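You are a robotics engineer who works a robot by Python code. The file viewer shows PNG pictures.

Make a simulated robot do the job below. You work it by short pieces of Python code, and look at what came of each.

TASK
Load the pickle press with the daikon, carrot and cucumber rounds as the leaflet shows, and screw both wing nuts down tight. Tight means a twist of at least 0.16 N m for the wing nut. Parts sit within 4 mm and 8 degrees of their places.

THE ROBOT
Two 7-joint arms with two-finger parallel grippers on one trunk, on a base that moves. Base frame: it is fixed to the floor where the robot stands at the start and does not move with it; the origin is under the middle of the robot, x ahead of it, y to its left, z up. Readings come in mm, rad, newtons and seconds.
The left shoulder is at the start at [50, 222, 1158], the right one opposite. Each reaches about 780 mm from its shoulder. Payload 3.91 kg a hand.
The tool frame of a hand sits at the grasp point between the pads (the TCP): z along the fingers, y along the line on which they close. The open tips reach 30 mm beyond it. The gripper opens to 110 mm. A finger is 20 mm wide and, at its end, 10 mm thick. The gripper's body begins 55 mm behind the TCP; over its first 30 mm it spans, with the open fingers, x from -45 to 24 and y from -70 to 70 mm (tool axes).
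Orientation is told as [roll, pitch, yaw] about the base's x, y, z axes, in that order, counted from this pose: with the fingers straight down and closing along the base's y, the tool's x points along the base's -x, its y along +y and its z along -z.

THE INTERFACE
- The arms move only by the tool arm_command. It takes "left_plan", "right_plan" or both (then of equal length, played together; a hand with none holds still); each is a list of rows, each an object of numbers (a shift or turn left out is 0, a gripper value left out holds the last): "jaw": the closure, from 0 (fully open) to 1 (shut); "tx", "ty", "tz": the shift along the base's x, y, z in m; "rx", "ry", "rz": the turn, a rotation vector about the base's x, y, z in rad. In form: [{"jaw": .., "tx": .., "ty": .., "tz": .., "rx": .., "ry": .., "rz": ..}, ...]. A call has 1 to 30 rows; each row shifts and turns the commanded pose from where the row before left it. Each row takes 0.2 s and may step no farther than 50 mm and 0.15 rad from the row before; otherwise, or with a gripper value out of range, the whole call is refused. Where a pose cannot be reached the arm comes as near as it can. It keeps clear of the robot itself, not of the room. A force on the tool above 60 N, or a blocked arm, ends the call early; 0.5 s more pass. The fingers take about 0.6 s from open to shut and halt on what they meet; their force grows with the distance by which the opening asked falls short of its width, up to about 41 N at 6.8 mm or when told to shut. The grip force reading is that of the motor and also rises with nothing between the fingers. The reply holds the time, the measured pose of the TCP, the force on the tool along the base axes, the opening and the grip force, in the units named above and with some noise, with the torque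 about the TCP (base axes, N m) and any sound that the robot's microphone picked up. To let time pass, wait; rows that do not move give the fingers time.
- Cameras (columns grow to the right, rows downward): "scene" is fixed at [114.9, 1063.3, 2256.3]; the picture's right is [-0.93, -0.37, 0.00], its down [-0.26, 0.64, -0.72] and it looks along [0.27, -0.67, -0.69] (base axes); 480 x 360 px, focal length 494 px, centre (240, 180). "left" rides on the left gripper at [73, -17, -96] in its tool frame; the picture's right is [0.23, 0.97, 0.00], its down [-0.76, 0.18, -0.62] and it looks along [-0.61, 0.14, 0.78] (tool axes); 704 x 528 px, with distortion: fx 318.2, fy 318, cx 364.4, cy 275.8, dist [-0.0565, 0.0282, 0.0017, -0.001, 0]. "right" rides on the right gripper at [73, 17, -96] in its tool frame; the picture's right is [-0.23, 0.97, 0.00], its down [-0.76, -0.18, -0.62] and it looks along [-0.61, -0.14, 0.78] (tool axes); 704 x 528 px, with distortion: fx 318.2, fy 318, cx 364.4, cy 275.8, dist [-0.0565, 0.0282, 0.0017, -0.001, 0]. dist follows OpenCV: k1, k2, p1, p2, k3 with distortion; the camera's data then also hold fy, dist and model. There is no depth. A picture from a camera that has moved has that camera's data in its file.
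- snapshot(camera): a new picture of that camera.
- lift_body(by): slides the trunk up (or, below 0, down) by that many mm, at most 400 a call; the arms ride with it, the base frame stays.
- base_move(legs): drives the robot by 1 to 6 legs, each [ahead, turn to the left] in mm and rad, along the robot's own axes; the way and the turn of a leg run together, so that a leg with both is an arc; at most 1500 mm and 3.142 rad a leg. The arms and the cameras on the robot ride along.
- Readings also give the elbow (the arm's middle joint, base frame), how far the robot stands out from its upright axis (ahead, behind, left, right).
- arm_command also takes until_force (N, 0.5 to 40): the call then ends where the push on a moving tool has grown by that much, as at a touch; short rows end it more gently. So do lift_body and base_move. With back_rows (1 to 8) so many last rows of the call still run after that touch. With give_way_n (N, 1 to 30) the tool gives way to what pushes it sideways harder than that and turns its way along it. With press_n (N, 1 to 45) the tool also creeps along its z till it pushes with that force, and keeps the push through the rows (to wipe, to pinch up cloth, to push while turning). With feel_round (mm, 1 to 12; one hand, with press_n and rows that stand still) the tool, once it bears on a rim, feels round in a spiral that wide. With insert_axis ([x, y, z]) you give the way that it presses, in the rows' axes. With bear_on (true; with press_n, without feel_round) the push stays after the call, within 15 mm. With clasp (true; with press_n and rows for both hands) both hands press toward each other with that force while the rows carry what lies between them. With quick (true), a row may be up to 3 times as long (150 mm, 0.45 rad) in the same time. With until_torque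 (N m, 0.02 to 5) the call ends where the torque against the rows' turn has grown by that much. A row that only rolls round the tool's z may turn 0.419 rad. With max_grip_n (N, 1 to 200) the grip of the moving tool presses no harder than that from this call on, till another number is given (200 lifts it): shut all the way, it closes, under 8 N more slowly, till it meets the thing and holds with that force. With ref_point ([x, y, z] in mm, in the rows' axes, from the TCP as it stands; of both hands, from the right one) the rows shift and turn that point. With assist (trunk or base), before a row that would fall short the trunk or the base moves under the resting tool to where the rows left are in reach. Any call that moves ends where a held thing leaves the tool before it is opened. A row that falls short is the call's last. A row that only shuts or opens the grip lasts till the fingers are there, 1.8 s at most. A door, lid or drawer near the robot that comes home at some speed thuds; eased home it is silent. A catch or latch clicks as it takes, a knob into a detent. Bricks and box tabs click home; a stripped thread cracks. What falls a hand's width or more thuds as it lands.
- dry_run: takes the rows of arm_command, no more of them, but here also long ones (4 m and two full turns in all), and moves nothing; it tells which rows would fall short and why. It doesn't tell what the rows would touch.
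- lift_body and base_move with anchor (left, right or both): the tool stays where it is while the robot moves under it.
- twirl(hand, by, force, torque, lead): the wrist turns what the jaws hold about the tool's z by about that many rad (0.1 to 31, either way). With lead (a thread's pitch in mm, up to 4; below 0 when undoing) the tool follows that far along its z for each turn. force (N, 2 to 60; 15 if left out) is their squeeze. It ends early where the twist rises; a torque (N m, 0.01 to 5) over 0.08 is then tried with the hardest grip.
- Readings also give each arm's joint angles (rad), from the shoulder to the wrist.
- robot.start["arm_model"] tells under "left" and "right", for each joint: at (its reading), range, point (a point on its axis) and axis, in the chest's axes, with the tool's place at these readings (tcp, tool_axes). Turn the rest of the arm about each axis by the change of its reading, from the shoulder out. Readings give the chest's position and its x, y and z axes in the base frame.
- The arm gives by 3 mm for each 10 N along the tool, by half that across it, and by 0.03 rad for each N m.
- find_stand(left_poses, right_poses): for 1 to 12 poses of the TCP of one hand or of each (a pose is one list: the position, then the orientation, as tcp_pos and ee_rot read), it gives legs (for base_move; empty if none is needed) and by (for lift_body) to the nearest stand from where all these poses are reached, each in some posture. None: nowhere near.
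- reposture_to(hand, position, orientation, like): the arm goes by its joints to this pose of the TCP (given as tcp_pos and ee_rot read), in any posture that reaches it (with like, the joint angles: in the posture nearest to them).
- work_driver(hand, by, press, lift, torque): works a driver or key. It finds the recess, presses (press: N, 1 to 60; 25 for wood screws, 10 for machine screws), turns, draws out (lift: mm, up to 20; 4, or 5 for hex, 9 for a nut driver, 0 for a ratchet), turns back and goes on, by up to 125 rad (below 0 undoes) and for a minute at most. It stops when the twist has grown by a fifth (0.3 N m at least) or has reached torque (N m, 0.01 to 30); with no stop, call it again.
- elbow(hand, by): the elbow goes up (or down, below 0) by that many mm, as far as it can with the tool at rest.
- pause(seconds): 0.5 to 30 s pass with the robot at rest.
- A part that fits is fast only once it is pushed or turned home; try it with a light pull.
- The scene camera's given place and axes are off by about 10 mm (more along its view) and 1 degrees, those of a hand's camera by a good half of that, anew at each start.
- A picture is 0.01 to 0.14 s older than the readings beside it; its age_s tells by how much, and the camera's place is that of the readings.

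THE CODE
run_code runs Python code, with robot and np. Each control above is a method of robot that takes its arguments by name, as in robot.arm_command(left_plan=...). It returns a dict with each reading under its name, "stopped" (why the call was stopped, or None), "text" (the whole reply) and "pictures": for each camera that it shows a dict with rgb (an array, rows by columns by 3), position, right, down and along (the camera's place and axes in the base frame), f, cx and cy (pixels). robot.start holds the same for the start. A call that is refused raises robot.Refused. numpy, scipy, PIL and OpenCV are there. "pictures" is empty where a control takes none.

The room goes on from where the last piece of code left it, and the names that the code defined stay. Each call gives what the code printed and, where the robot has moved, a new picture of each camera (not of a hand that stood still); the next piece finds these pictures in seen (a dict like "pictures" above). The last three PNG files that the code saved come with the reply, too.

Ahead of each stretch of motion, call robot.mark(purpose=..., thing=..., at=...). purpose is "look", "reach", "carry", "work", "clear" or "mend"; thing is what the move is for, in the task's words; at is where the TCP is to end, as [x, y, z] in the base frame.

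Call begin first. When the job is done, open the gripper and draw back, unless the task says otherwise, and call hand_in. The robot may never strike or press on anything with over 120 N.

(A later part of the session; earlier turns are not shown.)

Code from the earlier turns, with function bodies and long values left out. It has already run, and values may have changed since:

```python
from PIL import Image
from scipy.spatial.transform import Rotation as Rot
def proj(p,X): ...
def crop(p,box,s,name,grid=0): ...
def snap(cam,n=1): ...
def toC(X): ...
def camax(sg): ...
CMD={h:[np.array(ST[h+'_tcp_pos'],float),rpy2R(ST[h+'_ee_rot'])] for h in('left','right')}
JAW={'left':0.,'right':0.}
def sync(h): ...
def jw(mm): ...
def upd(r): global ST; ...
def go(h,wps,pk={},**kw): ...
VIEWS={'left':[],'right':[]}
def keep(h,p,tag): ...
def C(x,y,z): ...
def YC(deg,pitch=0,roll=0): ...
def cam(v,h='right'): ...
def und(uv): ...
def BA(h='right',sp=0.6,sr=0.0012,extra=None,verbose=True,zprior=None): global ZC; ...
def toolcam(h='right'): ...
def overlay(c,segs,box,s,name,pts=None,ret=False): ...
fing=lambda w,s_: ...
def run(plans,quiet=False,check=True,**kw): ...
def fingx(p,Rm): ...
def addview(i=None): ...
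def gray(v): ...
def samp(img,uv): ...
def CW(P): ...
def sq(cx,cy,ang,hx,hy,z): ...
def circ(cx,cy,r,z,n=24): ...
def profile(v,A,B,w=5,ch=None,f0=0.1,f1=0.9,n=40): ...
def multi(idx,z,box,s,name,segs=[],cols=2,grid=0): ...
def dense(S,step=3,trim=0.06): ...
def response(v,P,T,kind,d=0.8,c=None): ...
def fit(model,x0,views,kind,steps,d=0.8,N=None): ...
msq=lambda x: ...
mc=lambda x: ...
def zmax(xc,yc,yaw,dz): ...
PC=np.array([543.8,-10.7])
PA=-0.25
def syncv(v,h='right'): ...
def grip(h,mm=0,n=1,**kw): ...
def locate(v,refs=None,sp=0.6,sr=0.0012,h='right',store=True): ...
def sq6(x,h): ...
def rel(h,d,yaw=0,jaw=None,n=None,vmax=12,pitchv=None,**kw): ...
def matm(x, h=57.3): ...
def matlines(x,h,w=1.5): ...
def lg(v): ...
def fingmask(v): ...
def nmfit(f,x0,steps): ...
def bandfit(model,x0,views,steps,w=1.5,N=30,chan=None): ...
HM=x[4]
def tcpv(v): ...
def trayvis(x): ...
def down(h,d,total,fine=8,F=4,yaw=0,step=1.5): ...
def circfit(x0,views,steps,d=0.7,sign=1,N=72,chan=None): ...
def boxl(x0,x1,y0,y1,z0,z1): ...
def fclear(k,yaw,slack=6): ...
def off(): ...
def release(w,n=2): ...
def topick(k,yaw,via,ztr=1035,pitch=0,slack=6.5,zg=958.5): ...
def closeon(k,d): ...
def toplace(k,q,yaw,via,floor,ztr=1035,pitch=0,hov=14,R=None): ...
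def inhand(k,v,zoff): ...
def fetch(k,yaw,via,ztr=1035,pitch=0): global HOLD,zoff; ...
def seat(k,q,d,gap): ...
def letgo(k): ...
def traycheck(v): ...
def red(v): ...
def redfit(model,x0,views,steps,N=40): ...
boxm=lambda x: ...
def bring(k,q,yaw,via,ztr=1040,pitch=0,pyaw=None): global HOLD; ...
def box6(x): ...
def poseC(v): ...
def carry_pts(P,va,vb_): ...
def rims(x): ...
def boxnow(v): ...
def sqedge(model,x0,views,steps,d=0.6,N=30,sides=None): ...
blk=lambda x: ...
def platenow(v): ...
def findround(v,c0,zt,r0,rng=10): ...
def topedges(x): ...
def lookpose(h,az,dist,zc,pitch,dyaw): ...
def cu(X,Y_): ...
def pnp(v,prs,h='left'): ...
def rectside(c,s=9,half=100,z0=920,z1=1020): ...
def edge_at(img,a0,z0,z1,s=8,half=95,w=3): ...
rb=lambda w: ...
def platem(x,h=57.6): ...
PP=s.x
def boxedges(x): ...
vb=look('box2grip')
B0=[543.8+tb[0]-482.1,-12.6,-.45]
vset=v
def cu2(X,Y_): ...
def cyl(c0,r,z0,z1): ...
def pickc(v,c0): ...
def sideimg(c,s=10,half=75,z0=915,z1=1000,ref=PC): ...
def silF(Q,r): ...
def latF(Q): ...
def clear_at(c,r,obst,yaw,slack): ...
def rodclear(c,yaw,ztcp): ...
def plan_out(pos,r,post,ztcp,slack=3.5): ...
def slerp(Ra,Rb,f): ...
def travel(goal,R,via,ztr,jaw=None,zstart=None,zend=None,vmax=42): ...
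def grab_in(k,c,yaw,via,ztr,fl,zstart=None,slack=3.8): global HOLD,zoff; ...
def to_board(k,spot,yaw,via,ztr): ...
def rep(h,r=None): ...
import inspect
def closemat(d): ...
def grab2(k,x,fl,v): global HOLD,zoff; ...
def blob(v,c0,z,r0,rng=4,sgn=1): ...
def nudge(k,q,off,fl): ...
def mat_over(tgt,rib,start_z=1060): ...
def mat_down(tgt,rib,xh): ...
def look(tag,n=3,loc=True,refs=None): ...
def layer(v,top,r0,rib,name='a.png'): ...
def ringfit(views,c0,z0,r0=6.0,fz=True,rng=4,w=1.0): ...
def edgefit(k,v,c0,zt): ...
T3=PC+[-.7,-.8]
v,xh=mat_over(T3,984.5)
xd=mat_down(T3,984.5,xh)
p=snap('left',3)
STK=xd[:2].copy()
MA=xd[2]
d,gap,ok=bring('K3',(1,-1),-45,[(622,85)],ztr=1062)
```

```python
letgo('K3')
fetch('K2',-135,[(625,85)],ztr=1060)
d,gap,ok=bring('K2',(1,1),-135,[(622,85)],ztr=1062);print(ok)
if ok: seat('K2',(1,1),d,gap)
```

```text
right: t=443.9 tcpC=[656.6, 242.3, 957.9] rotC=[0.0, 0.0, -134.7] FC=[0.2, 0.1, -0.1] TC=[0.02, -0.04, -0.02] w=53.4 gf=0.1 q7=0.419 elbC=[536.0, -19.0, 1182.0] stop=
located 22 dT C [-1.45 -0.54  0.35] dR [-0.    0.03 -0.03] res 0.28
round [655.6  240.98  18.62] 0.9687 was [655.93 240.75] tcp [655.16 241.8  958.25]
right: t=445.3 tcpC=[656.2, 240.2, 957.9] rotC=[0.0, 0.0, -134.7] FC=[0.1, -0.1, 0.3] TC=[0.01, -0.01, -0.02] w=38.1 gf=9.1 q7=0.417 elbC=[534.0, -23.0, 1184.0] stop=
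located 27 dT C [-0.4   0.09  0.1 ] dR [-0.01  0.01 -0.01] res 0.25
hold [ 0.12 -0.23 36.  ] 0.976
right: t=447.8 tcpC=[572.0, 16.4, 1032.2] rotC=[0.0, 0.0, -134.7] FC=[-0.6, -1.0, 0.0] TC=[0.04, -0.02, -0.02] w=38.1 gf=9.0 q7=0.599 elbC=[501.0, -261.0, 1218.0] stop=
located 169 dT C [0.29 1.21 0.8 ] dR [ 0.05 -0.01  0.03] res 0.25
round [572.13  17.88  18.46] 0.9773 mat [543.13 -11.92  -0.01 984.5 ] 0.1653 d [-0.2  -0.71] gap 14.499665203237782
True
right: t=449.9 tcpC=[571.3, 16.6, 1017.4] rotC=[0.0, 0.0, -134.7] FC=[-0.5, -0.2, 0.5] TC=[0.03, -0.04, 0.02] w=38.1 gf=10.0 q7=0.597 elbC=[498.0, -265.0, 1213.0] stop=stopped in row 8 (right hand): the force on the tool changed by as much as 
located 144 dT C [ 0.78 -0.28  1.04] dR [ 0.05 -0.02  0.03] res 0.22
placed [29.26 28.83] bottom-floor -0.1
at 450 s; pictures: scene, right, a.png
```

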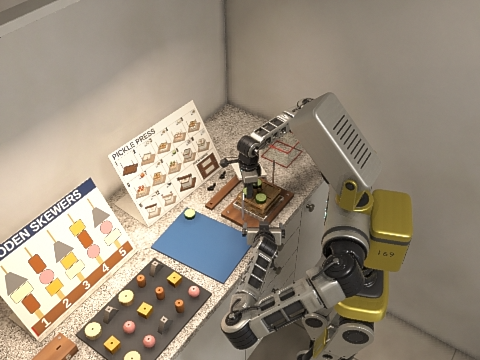

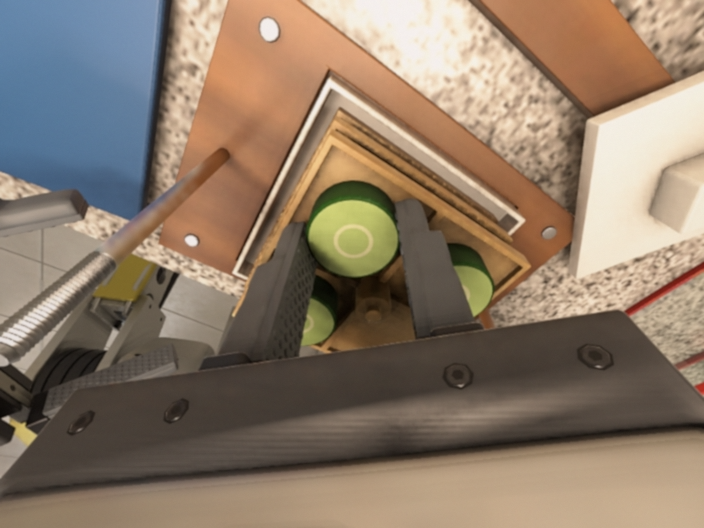

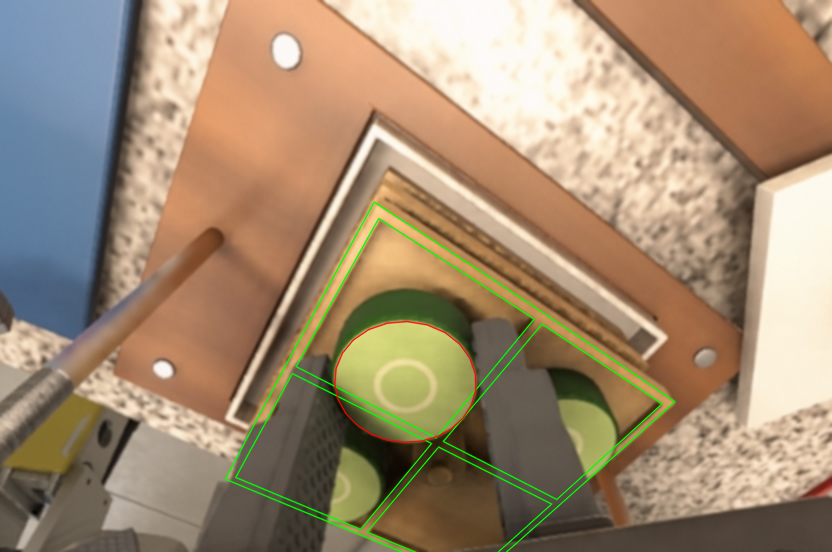

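```python
letgo('K2')
fetch('K1',-135,[(630,70)],ztr=1060)
d,gap,ok=bring('K1',(-1,-1),-135,[(625,60)],ztr=1062);print(ok)
if ok: seat('K1',(-1,-1),d,gap)
def layer(v,top,rib,name='a.png'):
    out={}
    for qq in ((1,1),(1,-1),(-1,1),(-1,-1)):
        n0=PC+28.1*np.array(qq);x,s_=ringfit([v],n0+[-.3,-.7],top,7.35,fz=False,rng=3.6);out[qq]=x[:2]-n0;print(qq,out[qq],s_)
    xm_,s2=bandfit(lambda x:matm(x,HM),[*STK,MA,rib],[v],[1,1,.5,0]);print('mat',xm_[:2]-PC,xm_[2],s2)
    overlay(cam(v),[(S,(0,255,0)) for S in matlines(xm_,HM)]+[(CW(circ(*(PC+28.1*np.array(qq)+out[qq]),7.35,top)),(0,0,255)) for qq in out],(100,0,620,345),2,name)
    return out,xm_
o_,xm_=layer(VIEWS['right'][-1],998.1,984.5)
```

```text
right: t=452.9 tcpC=[716.1, 177.5, 957.6] rotC=[-0.1, 0.3, -134.7] FC=[0.9, 0.1, 0.2] TC=[0.01, 0.01, 0.01] w=52.0 gf=0.0 q7=0.202 elbC=[542.0, -53.0, 1180.0] stop=
located 107 dT C [-0.54 -0.7   0.16] dR [ 0.02  0.02 -0.02] res 0.25
round [716.96 178.12  18.57] 0.9772 was [716.99 178.07] tcp [715.55 176.8  957.76]
right: t=454.3 tcpC=[717.9, 178.9, 957.2] rotC=[0.0, 0.2, -135.1] FC=[0.2, -0.7, 0.6] TC=[0.01, 0.02, -0.01] w=37.9 gf=10.7 q7=0.201 elbC=[543.0, -47.0, 1177.0] stop=
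located 101 dT C [-0.72 -0.59  0.02] dR [0.06 0.01 0.01] res 0.31
hold [ 0.14 -0.08 35.22] 0.9795
right: t=456.9 tcpC=[513.7, -40.6, 1029.5] rotC=[0.1, 0.2, -135.1] FC=[-1.4, 0.3, 0.1] TC=[-0.0, 0.02, 0.01] w=37.9 gf=10.8 q7=0.63 elbC=[447.0, -320.0, 1214.0] stop=
located 121 dT C [ 0.08 -0.08  1.01] dR [0.04 0.04 0.13] res 0.23
round [513.7  -40.6   18.26] 0.9715 mat [542.88 -12.62   0.   984.5 ] 0.2606 d [1.79 0.87] gap 12.79049930334736
True
right: t=458.9 tcpC=[516.0, -38.8, 1016.8] rotC=[0.1, 0.1, -135.1] FC=[-0.2, -0.8, 0.3] TC=[0.04, -0.01, -0.01] w=37.9 gf=10.9 q7=0.627 elbC=[449.0, -318.0, 1209.0] stop=stopped in row 7 (right hand): the force on the tool changed by as much as 
located 79 dT C [ 0.35 -0.36  1.21] dR [0.1  0.02 0.08] res 0.2
placed [-26.54 -26.9 ] bottom-floor 0.3
(1, 1) [ 0.37 -0.49] 0.4739
(1, -1) [-0.58 -0.49] 0.8677
(-1, 1) [-0.07 -1.52] 0.8548
(-1, -1) [ 0.42 -0.38] 0.9709
mat [-0.82 -1.71] -0.057015442287844276 0.2486
at 459 s; pictures: scene, right, a.png
```

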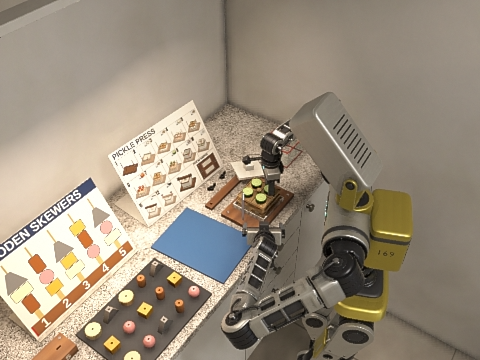

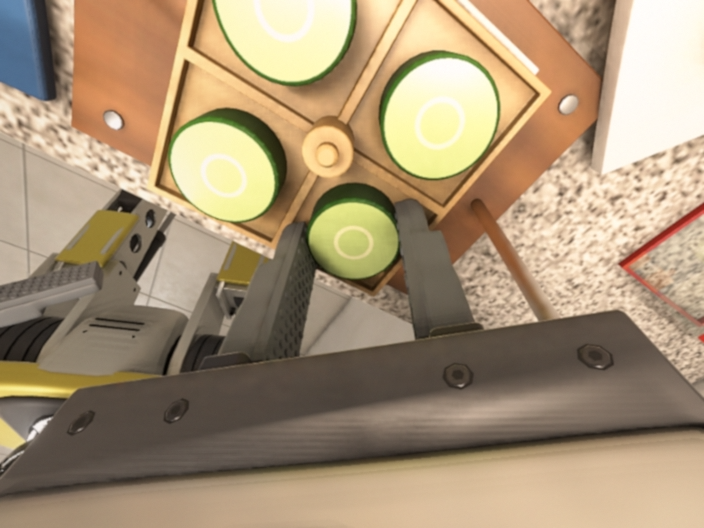

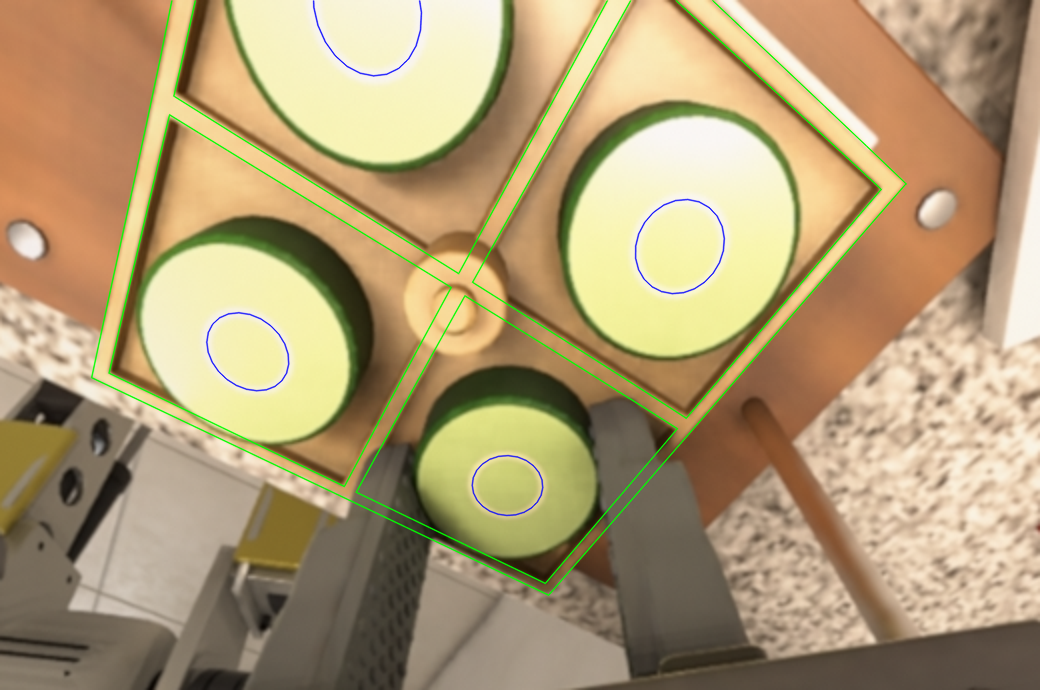

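```python
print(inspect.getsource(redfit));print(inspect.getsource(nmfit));print(B0,vb['tag'],vset['tag'])
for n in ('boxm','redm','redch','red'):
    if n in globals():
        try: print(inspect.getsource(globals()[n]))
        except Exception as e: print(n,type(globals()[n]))
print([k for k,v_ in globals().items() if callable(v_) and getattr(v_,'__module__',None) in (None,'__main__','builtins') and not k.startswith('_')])
tg={w['tag']:w for w in VIEWS['right']}
boxnow(vset)
multi([tg[n] for n in ['box2set','m3set','m2set','m3g2']],910,(540,720,-410,-230),3.5,'a.png',segs=[(sq(626.7,-317,0,h_,h_,910),(0,255,0)) for h_ in (60.2,63.2)])
```

```text
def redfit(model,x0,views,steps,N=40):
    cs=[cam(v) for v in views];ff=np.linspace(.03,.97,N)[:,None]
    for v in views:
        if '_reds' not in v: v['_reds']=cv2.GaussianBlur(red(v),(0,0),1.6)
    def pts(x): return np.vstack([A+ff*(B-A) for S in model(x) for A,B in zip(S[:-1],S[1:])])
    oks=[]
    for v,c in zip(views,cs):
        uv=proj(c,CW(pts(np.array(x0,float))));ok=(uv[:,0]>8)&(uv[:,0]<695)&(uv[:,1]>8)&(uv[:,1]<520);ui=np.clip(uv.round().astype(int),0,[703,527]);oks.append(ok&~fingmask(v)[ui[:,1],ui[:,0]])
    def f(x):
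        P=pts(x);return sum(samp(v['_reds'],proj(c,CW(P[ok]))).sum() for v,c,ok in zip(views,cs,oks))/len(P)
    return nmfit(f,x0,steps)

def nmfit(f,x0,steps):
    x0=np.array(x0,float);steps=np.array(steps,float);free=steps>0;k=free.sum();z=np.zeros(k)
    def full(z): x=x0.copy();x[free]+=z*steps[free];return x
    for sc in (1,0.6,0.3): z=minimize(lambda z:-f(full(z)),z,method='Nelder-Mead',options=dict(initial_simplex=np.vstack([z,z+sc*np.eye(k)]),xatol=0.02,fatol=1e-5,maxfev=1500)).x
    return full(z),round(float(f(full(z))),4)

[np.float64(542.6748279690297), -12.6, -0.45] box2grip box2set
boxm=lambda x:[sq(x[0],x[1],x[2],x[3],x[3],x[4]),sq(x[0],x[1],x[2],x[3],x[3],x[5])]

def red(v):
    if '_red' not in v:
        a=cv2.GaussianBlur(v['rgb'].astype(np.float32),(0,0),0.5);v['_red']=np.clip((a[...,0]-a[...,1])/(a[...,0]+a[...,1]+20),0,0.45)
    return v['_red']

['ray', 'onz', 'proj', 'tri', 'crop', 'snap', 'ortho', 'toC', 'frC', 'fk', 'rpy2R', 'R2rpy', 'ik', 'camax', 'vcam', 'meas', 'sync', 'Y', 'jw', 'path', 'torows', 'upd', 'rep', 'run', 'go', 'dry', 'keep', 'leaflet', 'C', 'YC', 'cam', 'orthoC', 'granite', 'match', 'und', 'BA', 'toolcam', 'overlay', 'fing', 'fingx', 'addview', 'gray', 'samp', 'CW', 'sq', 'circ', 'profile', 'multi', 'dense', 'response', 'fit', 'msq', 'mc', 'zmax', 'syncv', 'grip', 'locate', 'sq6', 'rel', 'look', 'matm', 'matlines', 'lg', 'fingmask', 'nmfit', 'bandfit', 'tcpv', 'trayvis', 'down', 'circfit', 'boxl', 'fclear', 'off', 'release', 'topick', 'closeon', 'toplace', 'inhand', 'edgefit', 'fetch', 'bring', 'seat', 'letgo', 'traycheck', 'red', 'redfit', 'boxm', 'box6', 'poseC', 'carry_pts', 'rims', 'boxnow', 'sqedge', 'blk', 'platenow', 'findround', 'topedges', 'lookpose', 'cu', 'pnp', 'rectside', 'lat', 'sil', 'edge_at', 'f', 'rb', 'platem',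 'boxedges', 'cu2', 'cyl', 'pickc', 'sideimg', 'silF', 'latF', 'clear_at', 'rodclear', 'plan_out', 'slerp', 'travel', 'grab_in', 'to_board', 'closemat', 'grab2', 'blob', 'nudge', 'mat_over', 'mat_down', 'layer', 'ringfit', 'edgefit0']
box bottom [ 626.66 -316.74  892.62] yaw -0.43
at 459 s; pictures: a.png
```

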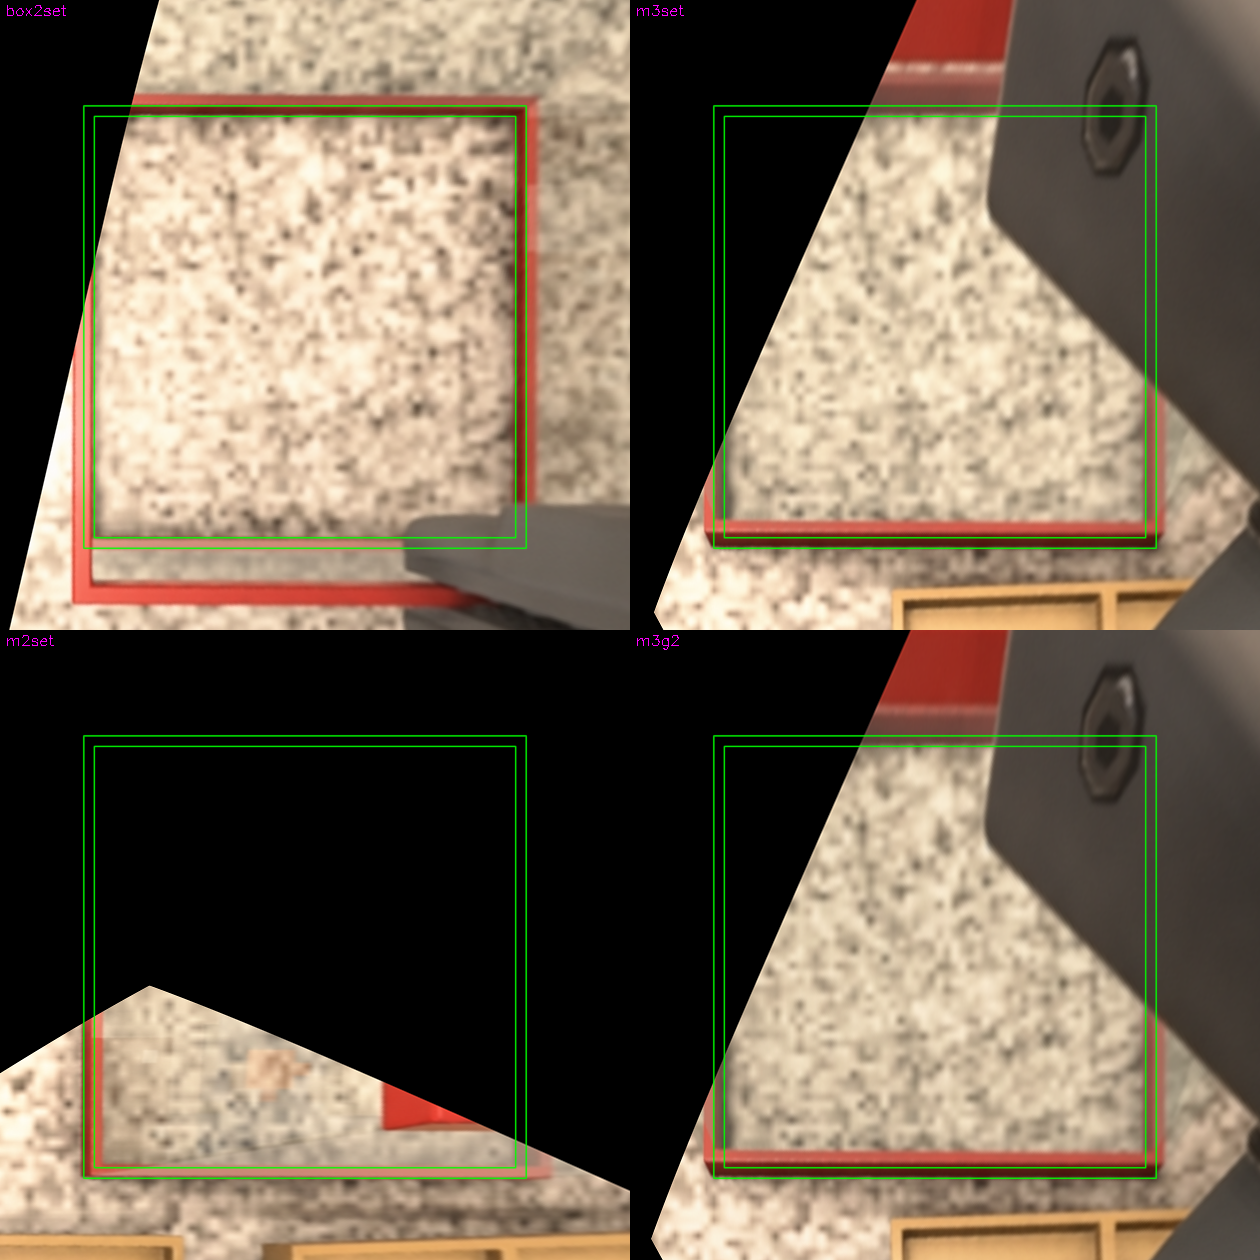

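```python
letgo('K1')
LK=keep('left',snap('left',4),'Lcuc')
robot.mark(purpose="reach",thing="clear box",at=C(565,-317,1005).tolist())
p=toC(CMD['right'][0])
r=go('right',[(C(*p[:2],1112),),(C(545,-165,1116),YC(-112),jw(24)),(C(565,-317,1075),YC(-90.1)),(C(565,-317,1026),)],pk=dict(blend=18,vmax=42));assert not r['bad']
v=look('box3',refs=[0,2,4,5]);t=tcpv(v);print(t)
x,s_=redfit(boxm,[626.7,-317,0,61.7,912,989],[v],[1,1,.5,0,0,0]);print(x,s_)
overlay(cam(v),[(CW(sq(626.7,-317,0,h_,h_,z_)),(0,255,0)) for h_ in (60.2,63.2) for z_ in (909.9,990.9)],(0,0,704,400),1.6,'a.png')
```

```text
right: t=462.4 tcpC=[565.2, -317.2, 1025.4] rotC=[0.0, 0.2, -90.3] FC=[-0.3, 1.0, -0.1] TC=[-0.02, -0.0, -0.02] w=24.3 gf=0.2 q7=-1.232 elbC=[286.0, -397.0, 1220.0] stop=
located 486 dT C [0.42 0.44 0.51] dR [-0.03 -0.03  0.1 ] res 0.14
[ 565.59 -316.78 1025.91]
[ 626.6  -317.07   -0.03   61.7   912.    989.  ] 0.2922
at 462 s; pictures: scene, right, a.png
```

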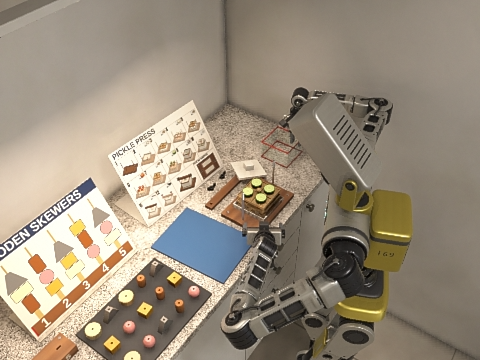

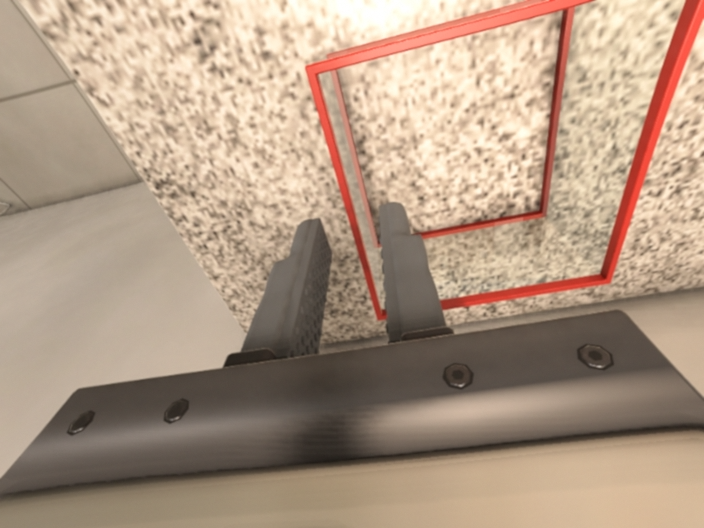

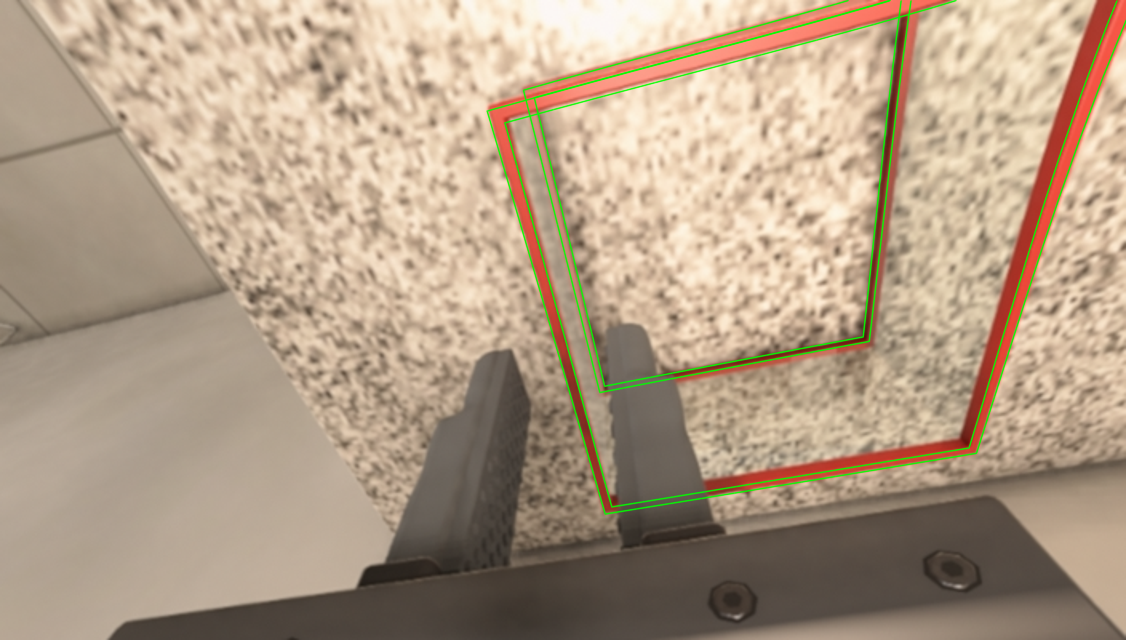

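```python
syncv(v);p,R=CMD['right'];R=YC(-90.05);g=C(564.9,-317,1004.8)
r=run({'right':[(p+(g-p)*.5,R,jw(18)),(g,R,jw(12)),(g,R,jw(9)),(g,R,1.0)]},max_grip_n=200,quiet=True)
if r['right_finger_force']<25: r=grip('right',0,quiet=True)
rep('right')
vb=look('box3grip',refs=[0,2,4,5]);t=tcpv(vb);print(t);syncv(vb)
x,s_=redfit(boxm,[626.7,-317,0,61.7,912,989],[vb],[1,1,.5,0,0,0]);print(x,s_);B0=list(x[:3])
overlay(cam(vb),[(CW(sq(*B0,h_,h_,z_)),(0,255,0)) for h_ in (60.2,63.2) for z_ in (909.9,990.9)],(250,0,704,360),2.2,'a.png')
```

```text
right: t=463.9 tcpC=[564.0, -317.4, 1004.6] rotC=[-0.1, 0.2, -90.3] FC=[-0.1, 1.2, 0.5] TC=[-0.03, 0.01, 0.02] w=2.2 gf=40.8 q7=-1.227 elbC=[286.0, -396.0, 1218.0] stop=
located 461 dT C [0.82 1.6  0.67] dR [-0.04 -0.06  0.11] res 0.15
[ 564.8  -315.8  1005.27]
[ 626.08 -316.47   -0.09   61.7   912.    989.  ] 0.2121
at 464 s; pictures: scene, right, a.png
```

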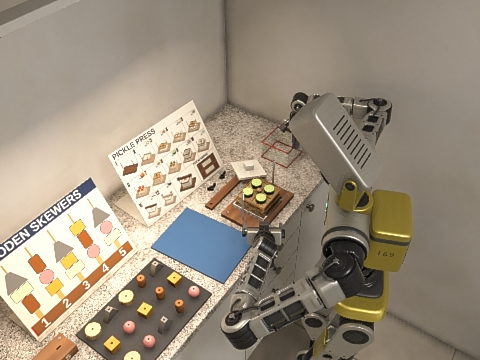

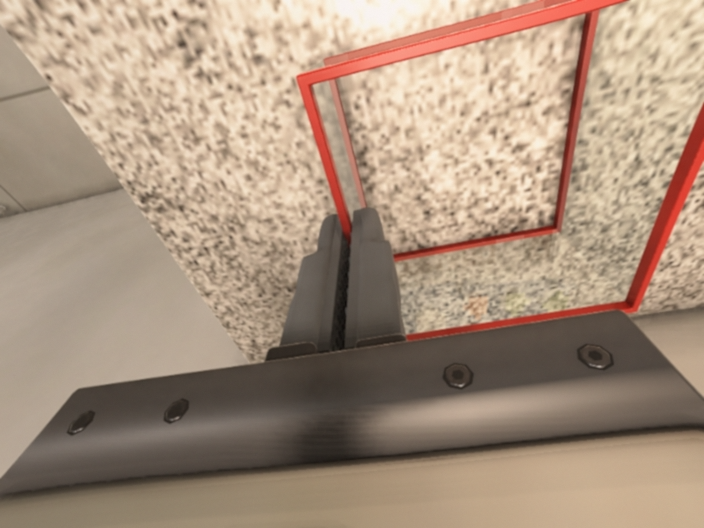

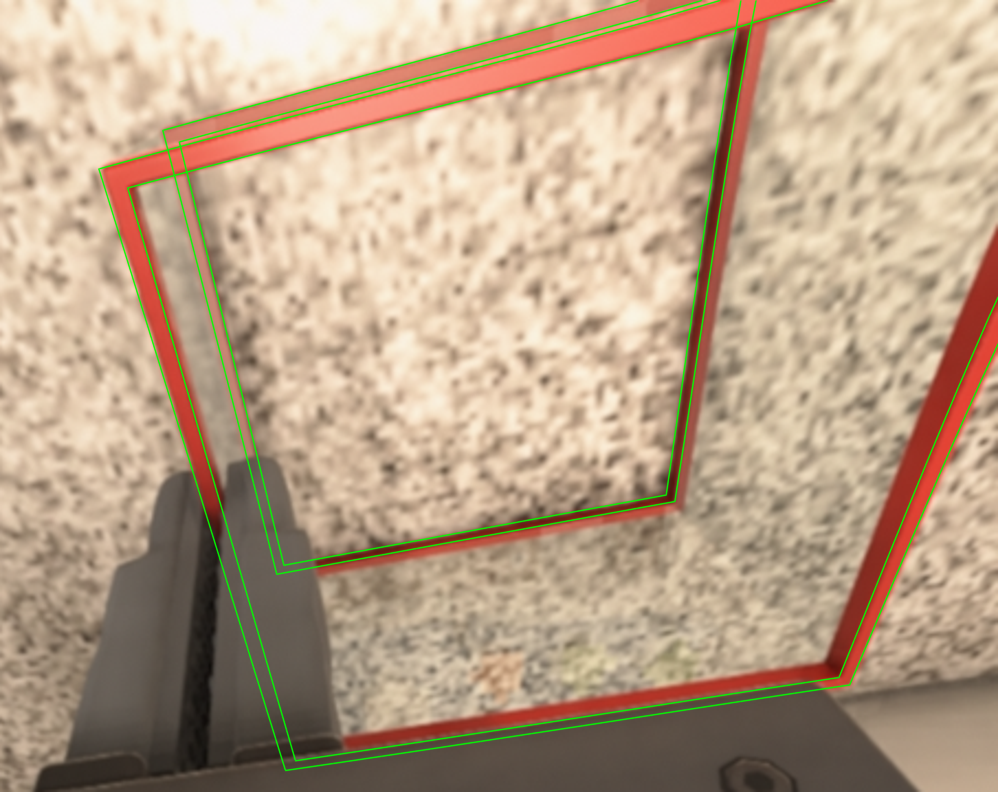

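```python
TB=PC+[-.5,-1.0];BH=np.r_[t[:2]-B0[:2],t[2]-909.9];g=np.r_[TB+BH[:2],927.2+BH[2]];print(g)
robot.mark(purpose="carry",thing="clear box",at=C(*g).tolist())
R=Rot.from_rotvec([0,0,np.radians(PA-B0[2])]).as_matrix()@CMD['right'][1]
r=go('right',[(C(*t[:2],1085),),(C(598,-215,1122),),(C(600,g[1],1122),R),(C(g[0],g[1],1122),),(C(g[0],g[1],1103),)],pk=dict(blend=20,vmax=36));assert not r['bad']
v=look('box3over');c=boxnow(v)
def boxover(v,name='a.png'):
    segs=[(CW(carry_pts(S,vb,v)),(0,255,0)) for S in (sq(*B0,60.2,60.2,909.9),sq(*B0,60.2,60.2,990.9),sq(*B0,63.2,63.2,990.9))]
    segs+=[(CW(sq(*(PC+[-.9,-1.6]),-.1,57.75,57.75,984.5)),(0,0,255))]
    overlay(cam(v),segs,(250,0,704,360),2.2,name)
boxover(v)
p=snap('left',3);crop(np.rot90(p['rgb'],2).copy(),(220,190,480,380),4,'b.png')
```

```text
[ 482.01  -11.02 1022.57]
right: t=467.7 tcpC=[481.0, -11.4, 1103.1] rotC=[-0.3, -0.1, -90.2] FC=[0.4, -0.3, -1.2] TC=[0.03, 0.1, -0.05] w=2.2 gf=41.1 q7=0.051 elbC=[477.0, -294.0, 1234.0] stop=
located 283 dT C [ 0.98 -0.06 -0.34] dR [ 0.02  0.   -0.02] res 0.24
box bottom [ 542.77  -12.57 1007.07] yaw -0.15
at 468 s; pictures: scene, right, a.png, b.png
```

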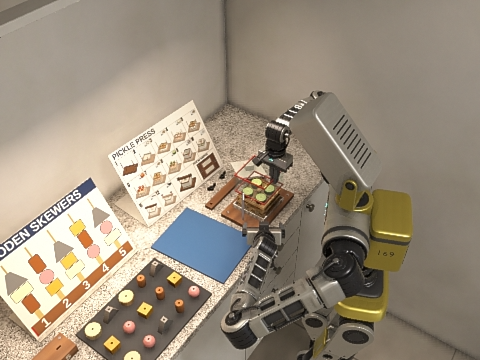

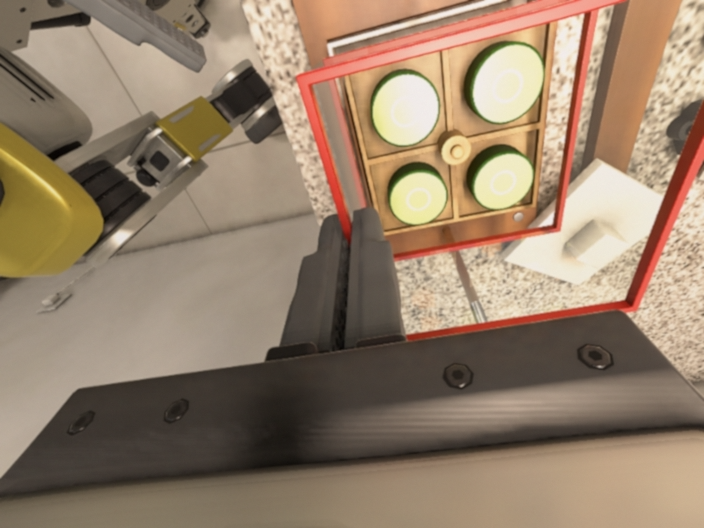

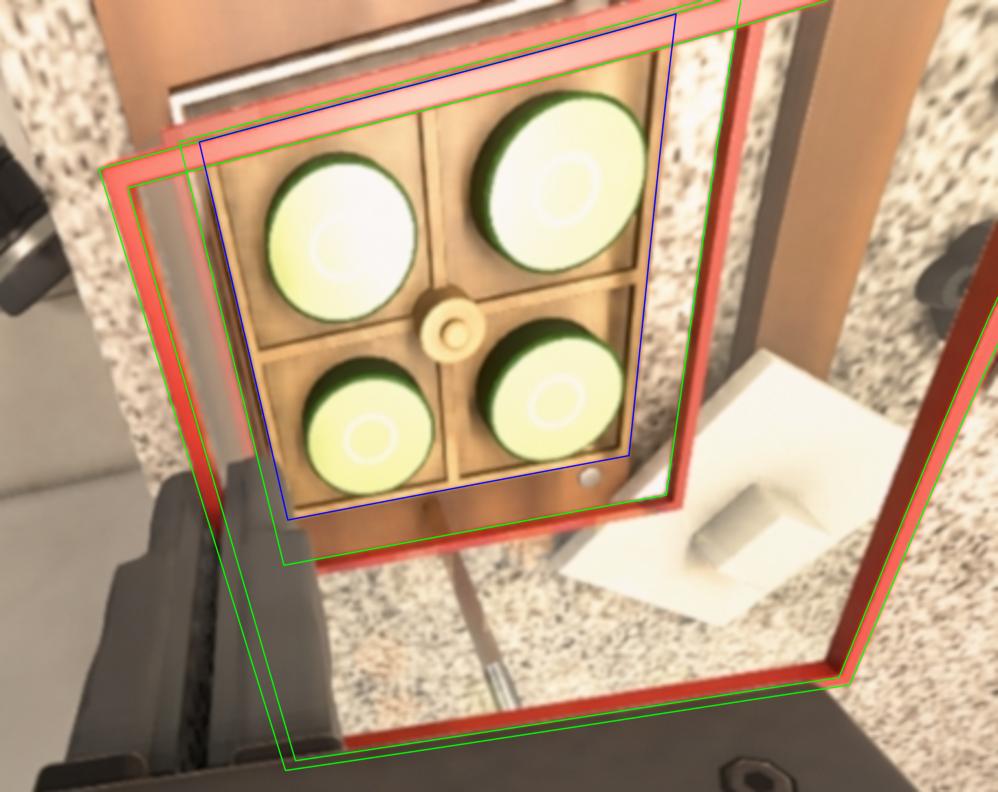

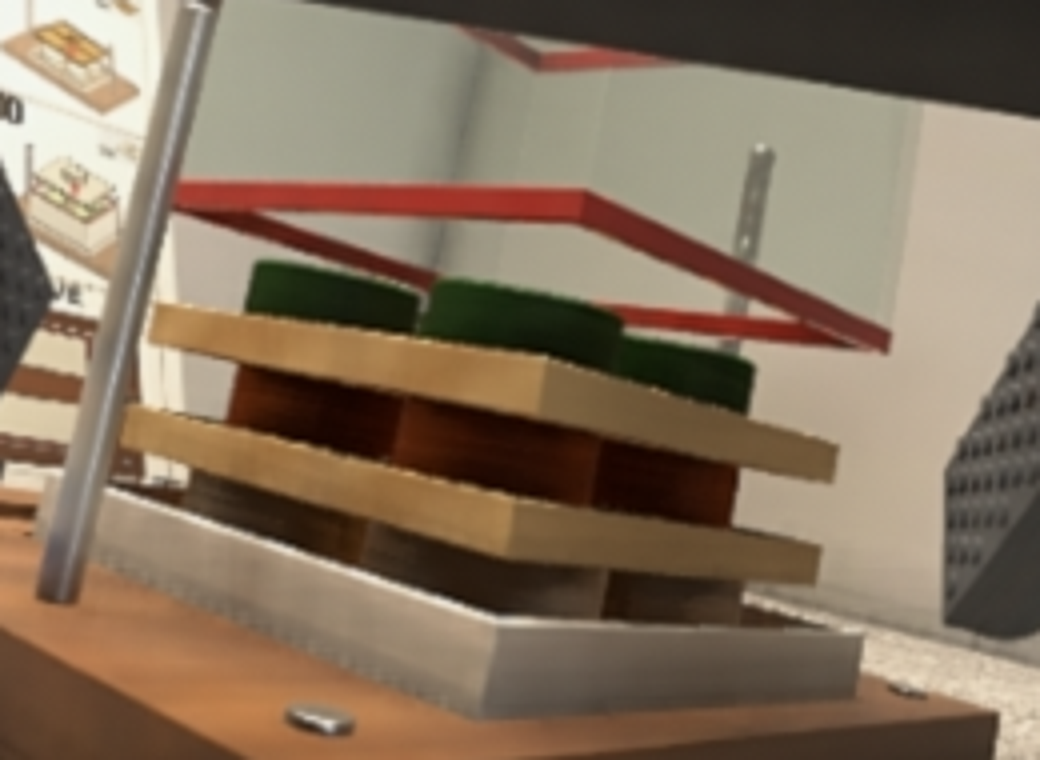

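```python
def zrows(d,zs,F=3,yaw=0):
    p,R=CMD['right'];R=Rot.from_rotvec([0,0,np.radians(yaw)]).as_matrix()@R;j=JAW['right']
    return run({'right':[(p+C(d[0],d[1],-z),R,j) for z in zs]},until_force=F)
d=TB-c[:2];print(d)
r=zrows(d,[5,10,15,19]);assert not r['bad']
v=look('box3a');c=boxnow(v);d=TB-c[:2];print(d)
assert np.linalg.norm(d)<2.2
if np.linalg.norm(d)<0.6: d=d*0
z0=c[2]-985
zs=list(np.arange(1,z0+3,1.5));zs+=list(np.arange(zs[-1]+4.5,c[2]-965,4.5));zs+=list(np.arange(zs[-1]+2,c[2]-958,2));zs+=list(np.linspace(zs[-1],c[2]-947,4)[1:]);print(np.round(zs,1))
r=zrows(d,zs)
v=look('box3b');c=boxnow(v);boxover(v)
p=snap('left',3);crop(np.rot90(p['rgb'],2).copy(),(220,190,480,380),4,'b.png')
```

```text
[0.53 0.87]
right: t=468.9 tcpC=[481.8, -12.7, 1083.2] rotC=[-0.2, -0.1, -90.2] FC=[-0.2, 0.4, -2.3] TC=[-0.02, 0.09, 0.0] w=2.2 gf=41.2 q7=0.042 elbC=[475.0, -296.0, 1230.0] stop=
located 213 dT C [0.69 0.74 0.17] dR [ 0.06  0.01 -0.01] res 0.2
box bottom [543.46 -13.04 987.78] yaw -0.15
[-0.16  1.34]
[ 1.   2.5  4.   5.5 10.  14.5 19.  21.  23.  25.  27.  29.  32.9 36.9 40.8]
right: t=472.3 tcpC=[482.3, -9.3, 1042.2] rotC=[-0.3, -0.1, -90.1] FC=[0.0, -0.9, -1.1] TC=[0.03, 0.11, -0.01] w=2.2 gf=41.0 q7=0.038 elbC=[472.0, -299.0, 1212.0] stop=
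located 156 dT C [ 0.4  -0.91  0.62] dR [-0.   -0.02 -0.1 ] res 0.16
box bottom [543.5  -11.37 947.16] yaw -0.12
at 472 s; pictures: scene, right, a.png, b.png
```

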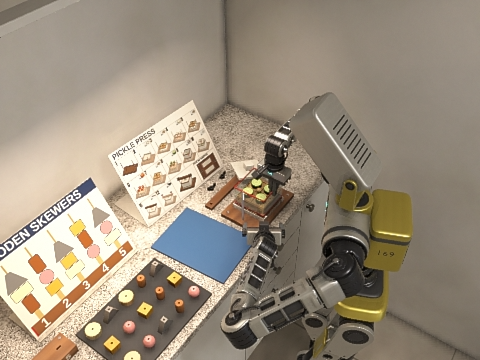

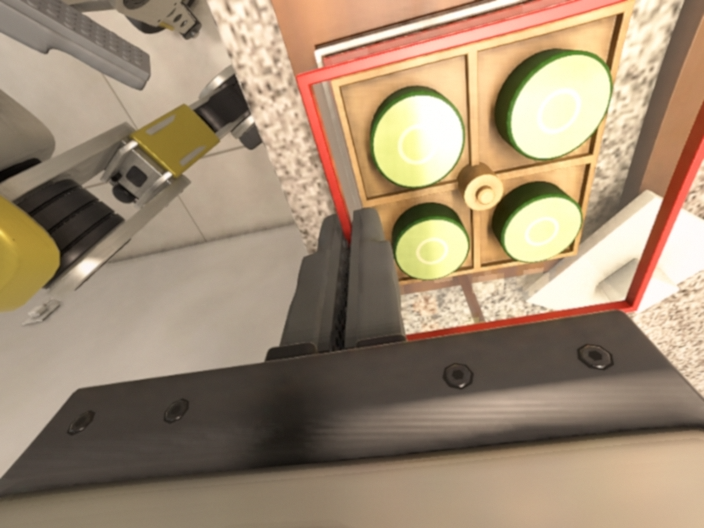

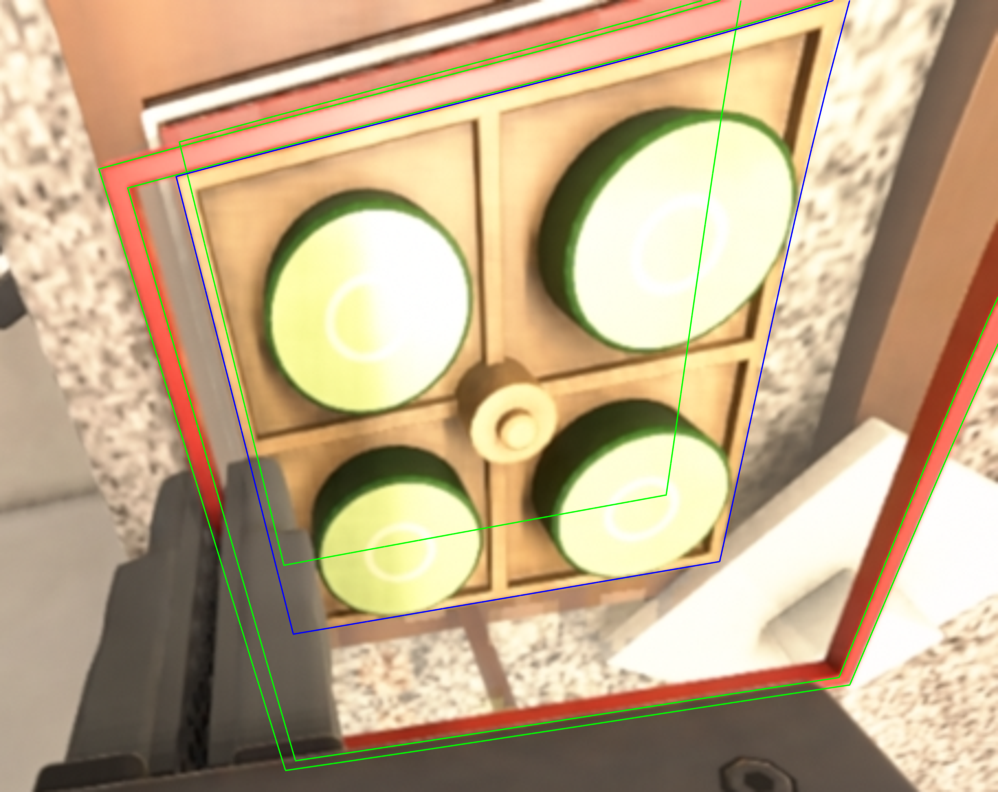

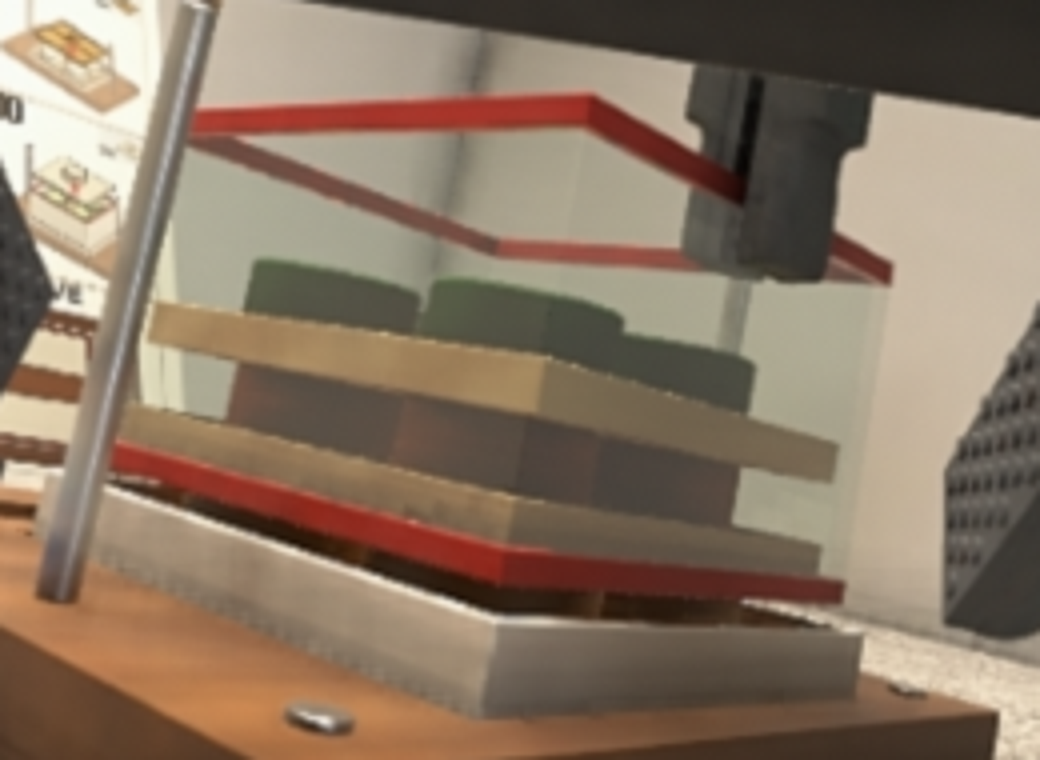

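```python
r=zrows((-.1,-.2),[1.5,3,4.5,6.5,8.5,10.5,12.5,15,17,18.5,20,21.5,23],F=4)
v=look('box3down');c=boxnow(v);boxover(v);syncv(v);VB3=v
p=snap('left',3);crop(np.rot90(p['rgb'],2).copy(),(220,190,480,380),4,'b.png')
```

```text
right: t=475.5 tcpC=[482.7, -10.2, 1021.2] rotC=[-0.1, 0.1, -90.2] FC=[-0.2, 0.7, 0.4] TC=[0.01, 0.02, 0.01] w=2.2 gf=40.3 q7=0.035 elbC=[471.0, -297.0, 1202.0] stop=stopped in row 13 (right hand): the force on the tool changed by as much as
located 112 dT C [-0.29 -0.13  1.15] dR [ 0.   -0.02 -0.01] res 0.16
box bottom [543.6  -11.19 926.92] yaw -0.1
at 475 s; pictures: scene, right, a.png, b.png
```

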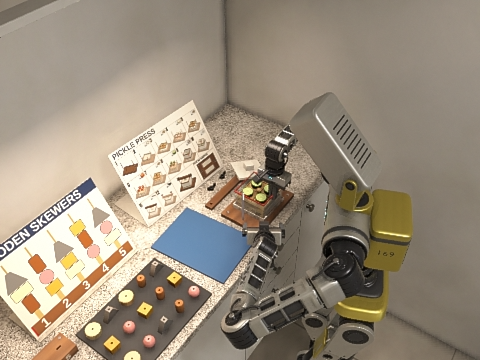

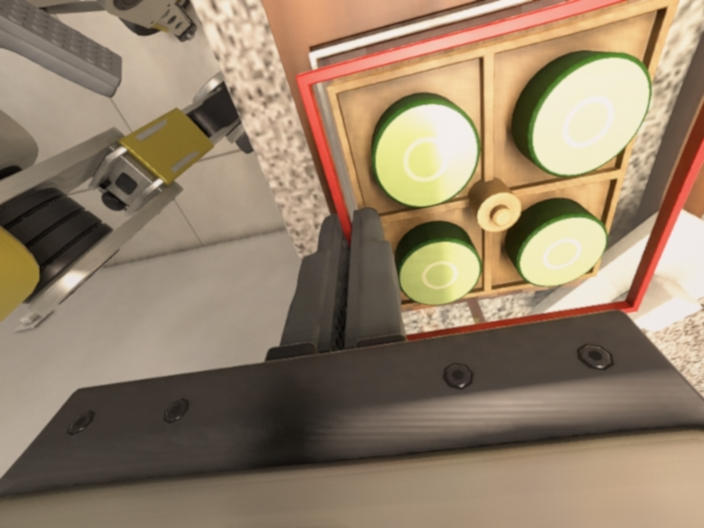

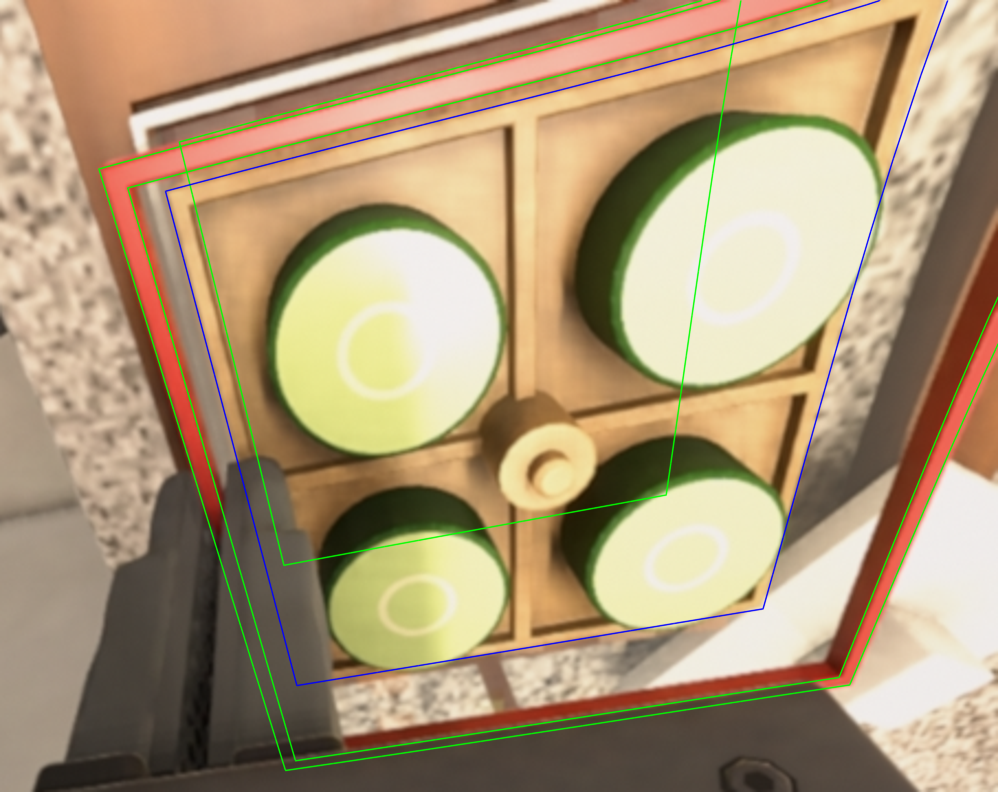

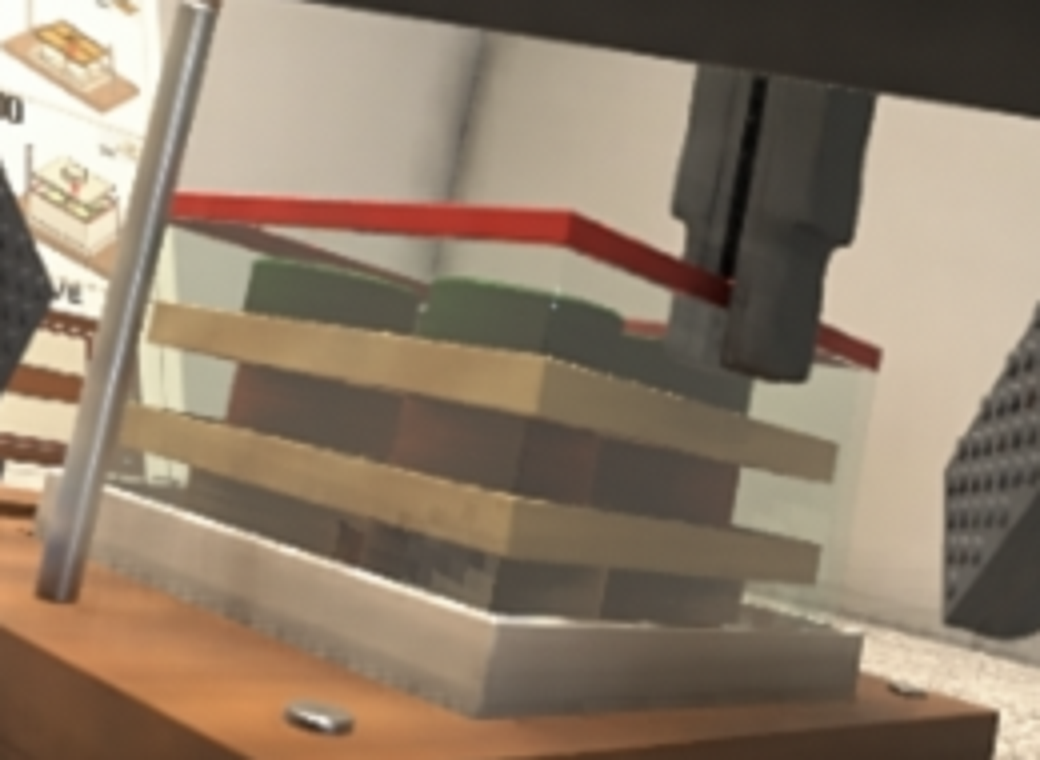

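```python
tg={w['tag']:w for w in VIEWS['right']}
print(PP)
names=['box3over','K2down','K2over','K1down']
ims=[]
for n in names:
    w=tg[n];uv=proj(cam(w),CW(np.array([[PP[0],PP[1],PP[3]]])))[0];u0=int(np.clip(uv[0]-130,0,444));v0=int(np.clip(uv[1]-130,0,268))
    ims.append(overlay(cam(w),[(CW(S),(0,255,0)) for S in platem(PP)],(u0,v0,u0+260,v0+260),2.5,None,ret=True))
Image.fromarray(np.vstack([np.hstack(ims[:2]),np.hstack(ims[2:])])).save('a.png')
```

```text
[ 678.27 -144.97  -36.15  931.63    6.79    6.81]
at 475 s; pictures: a.png
```

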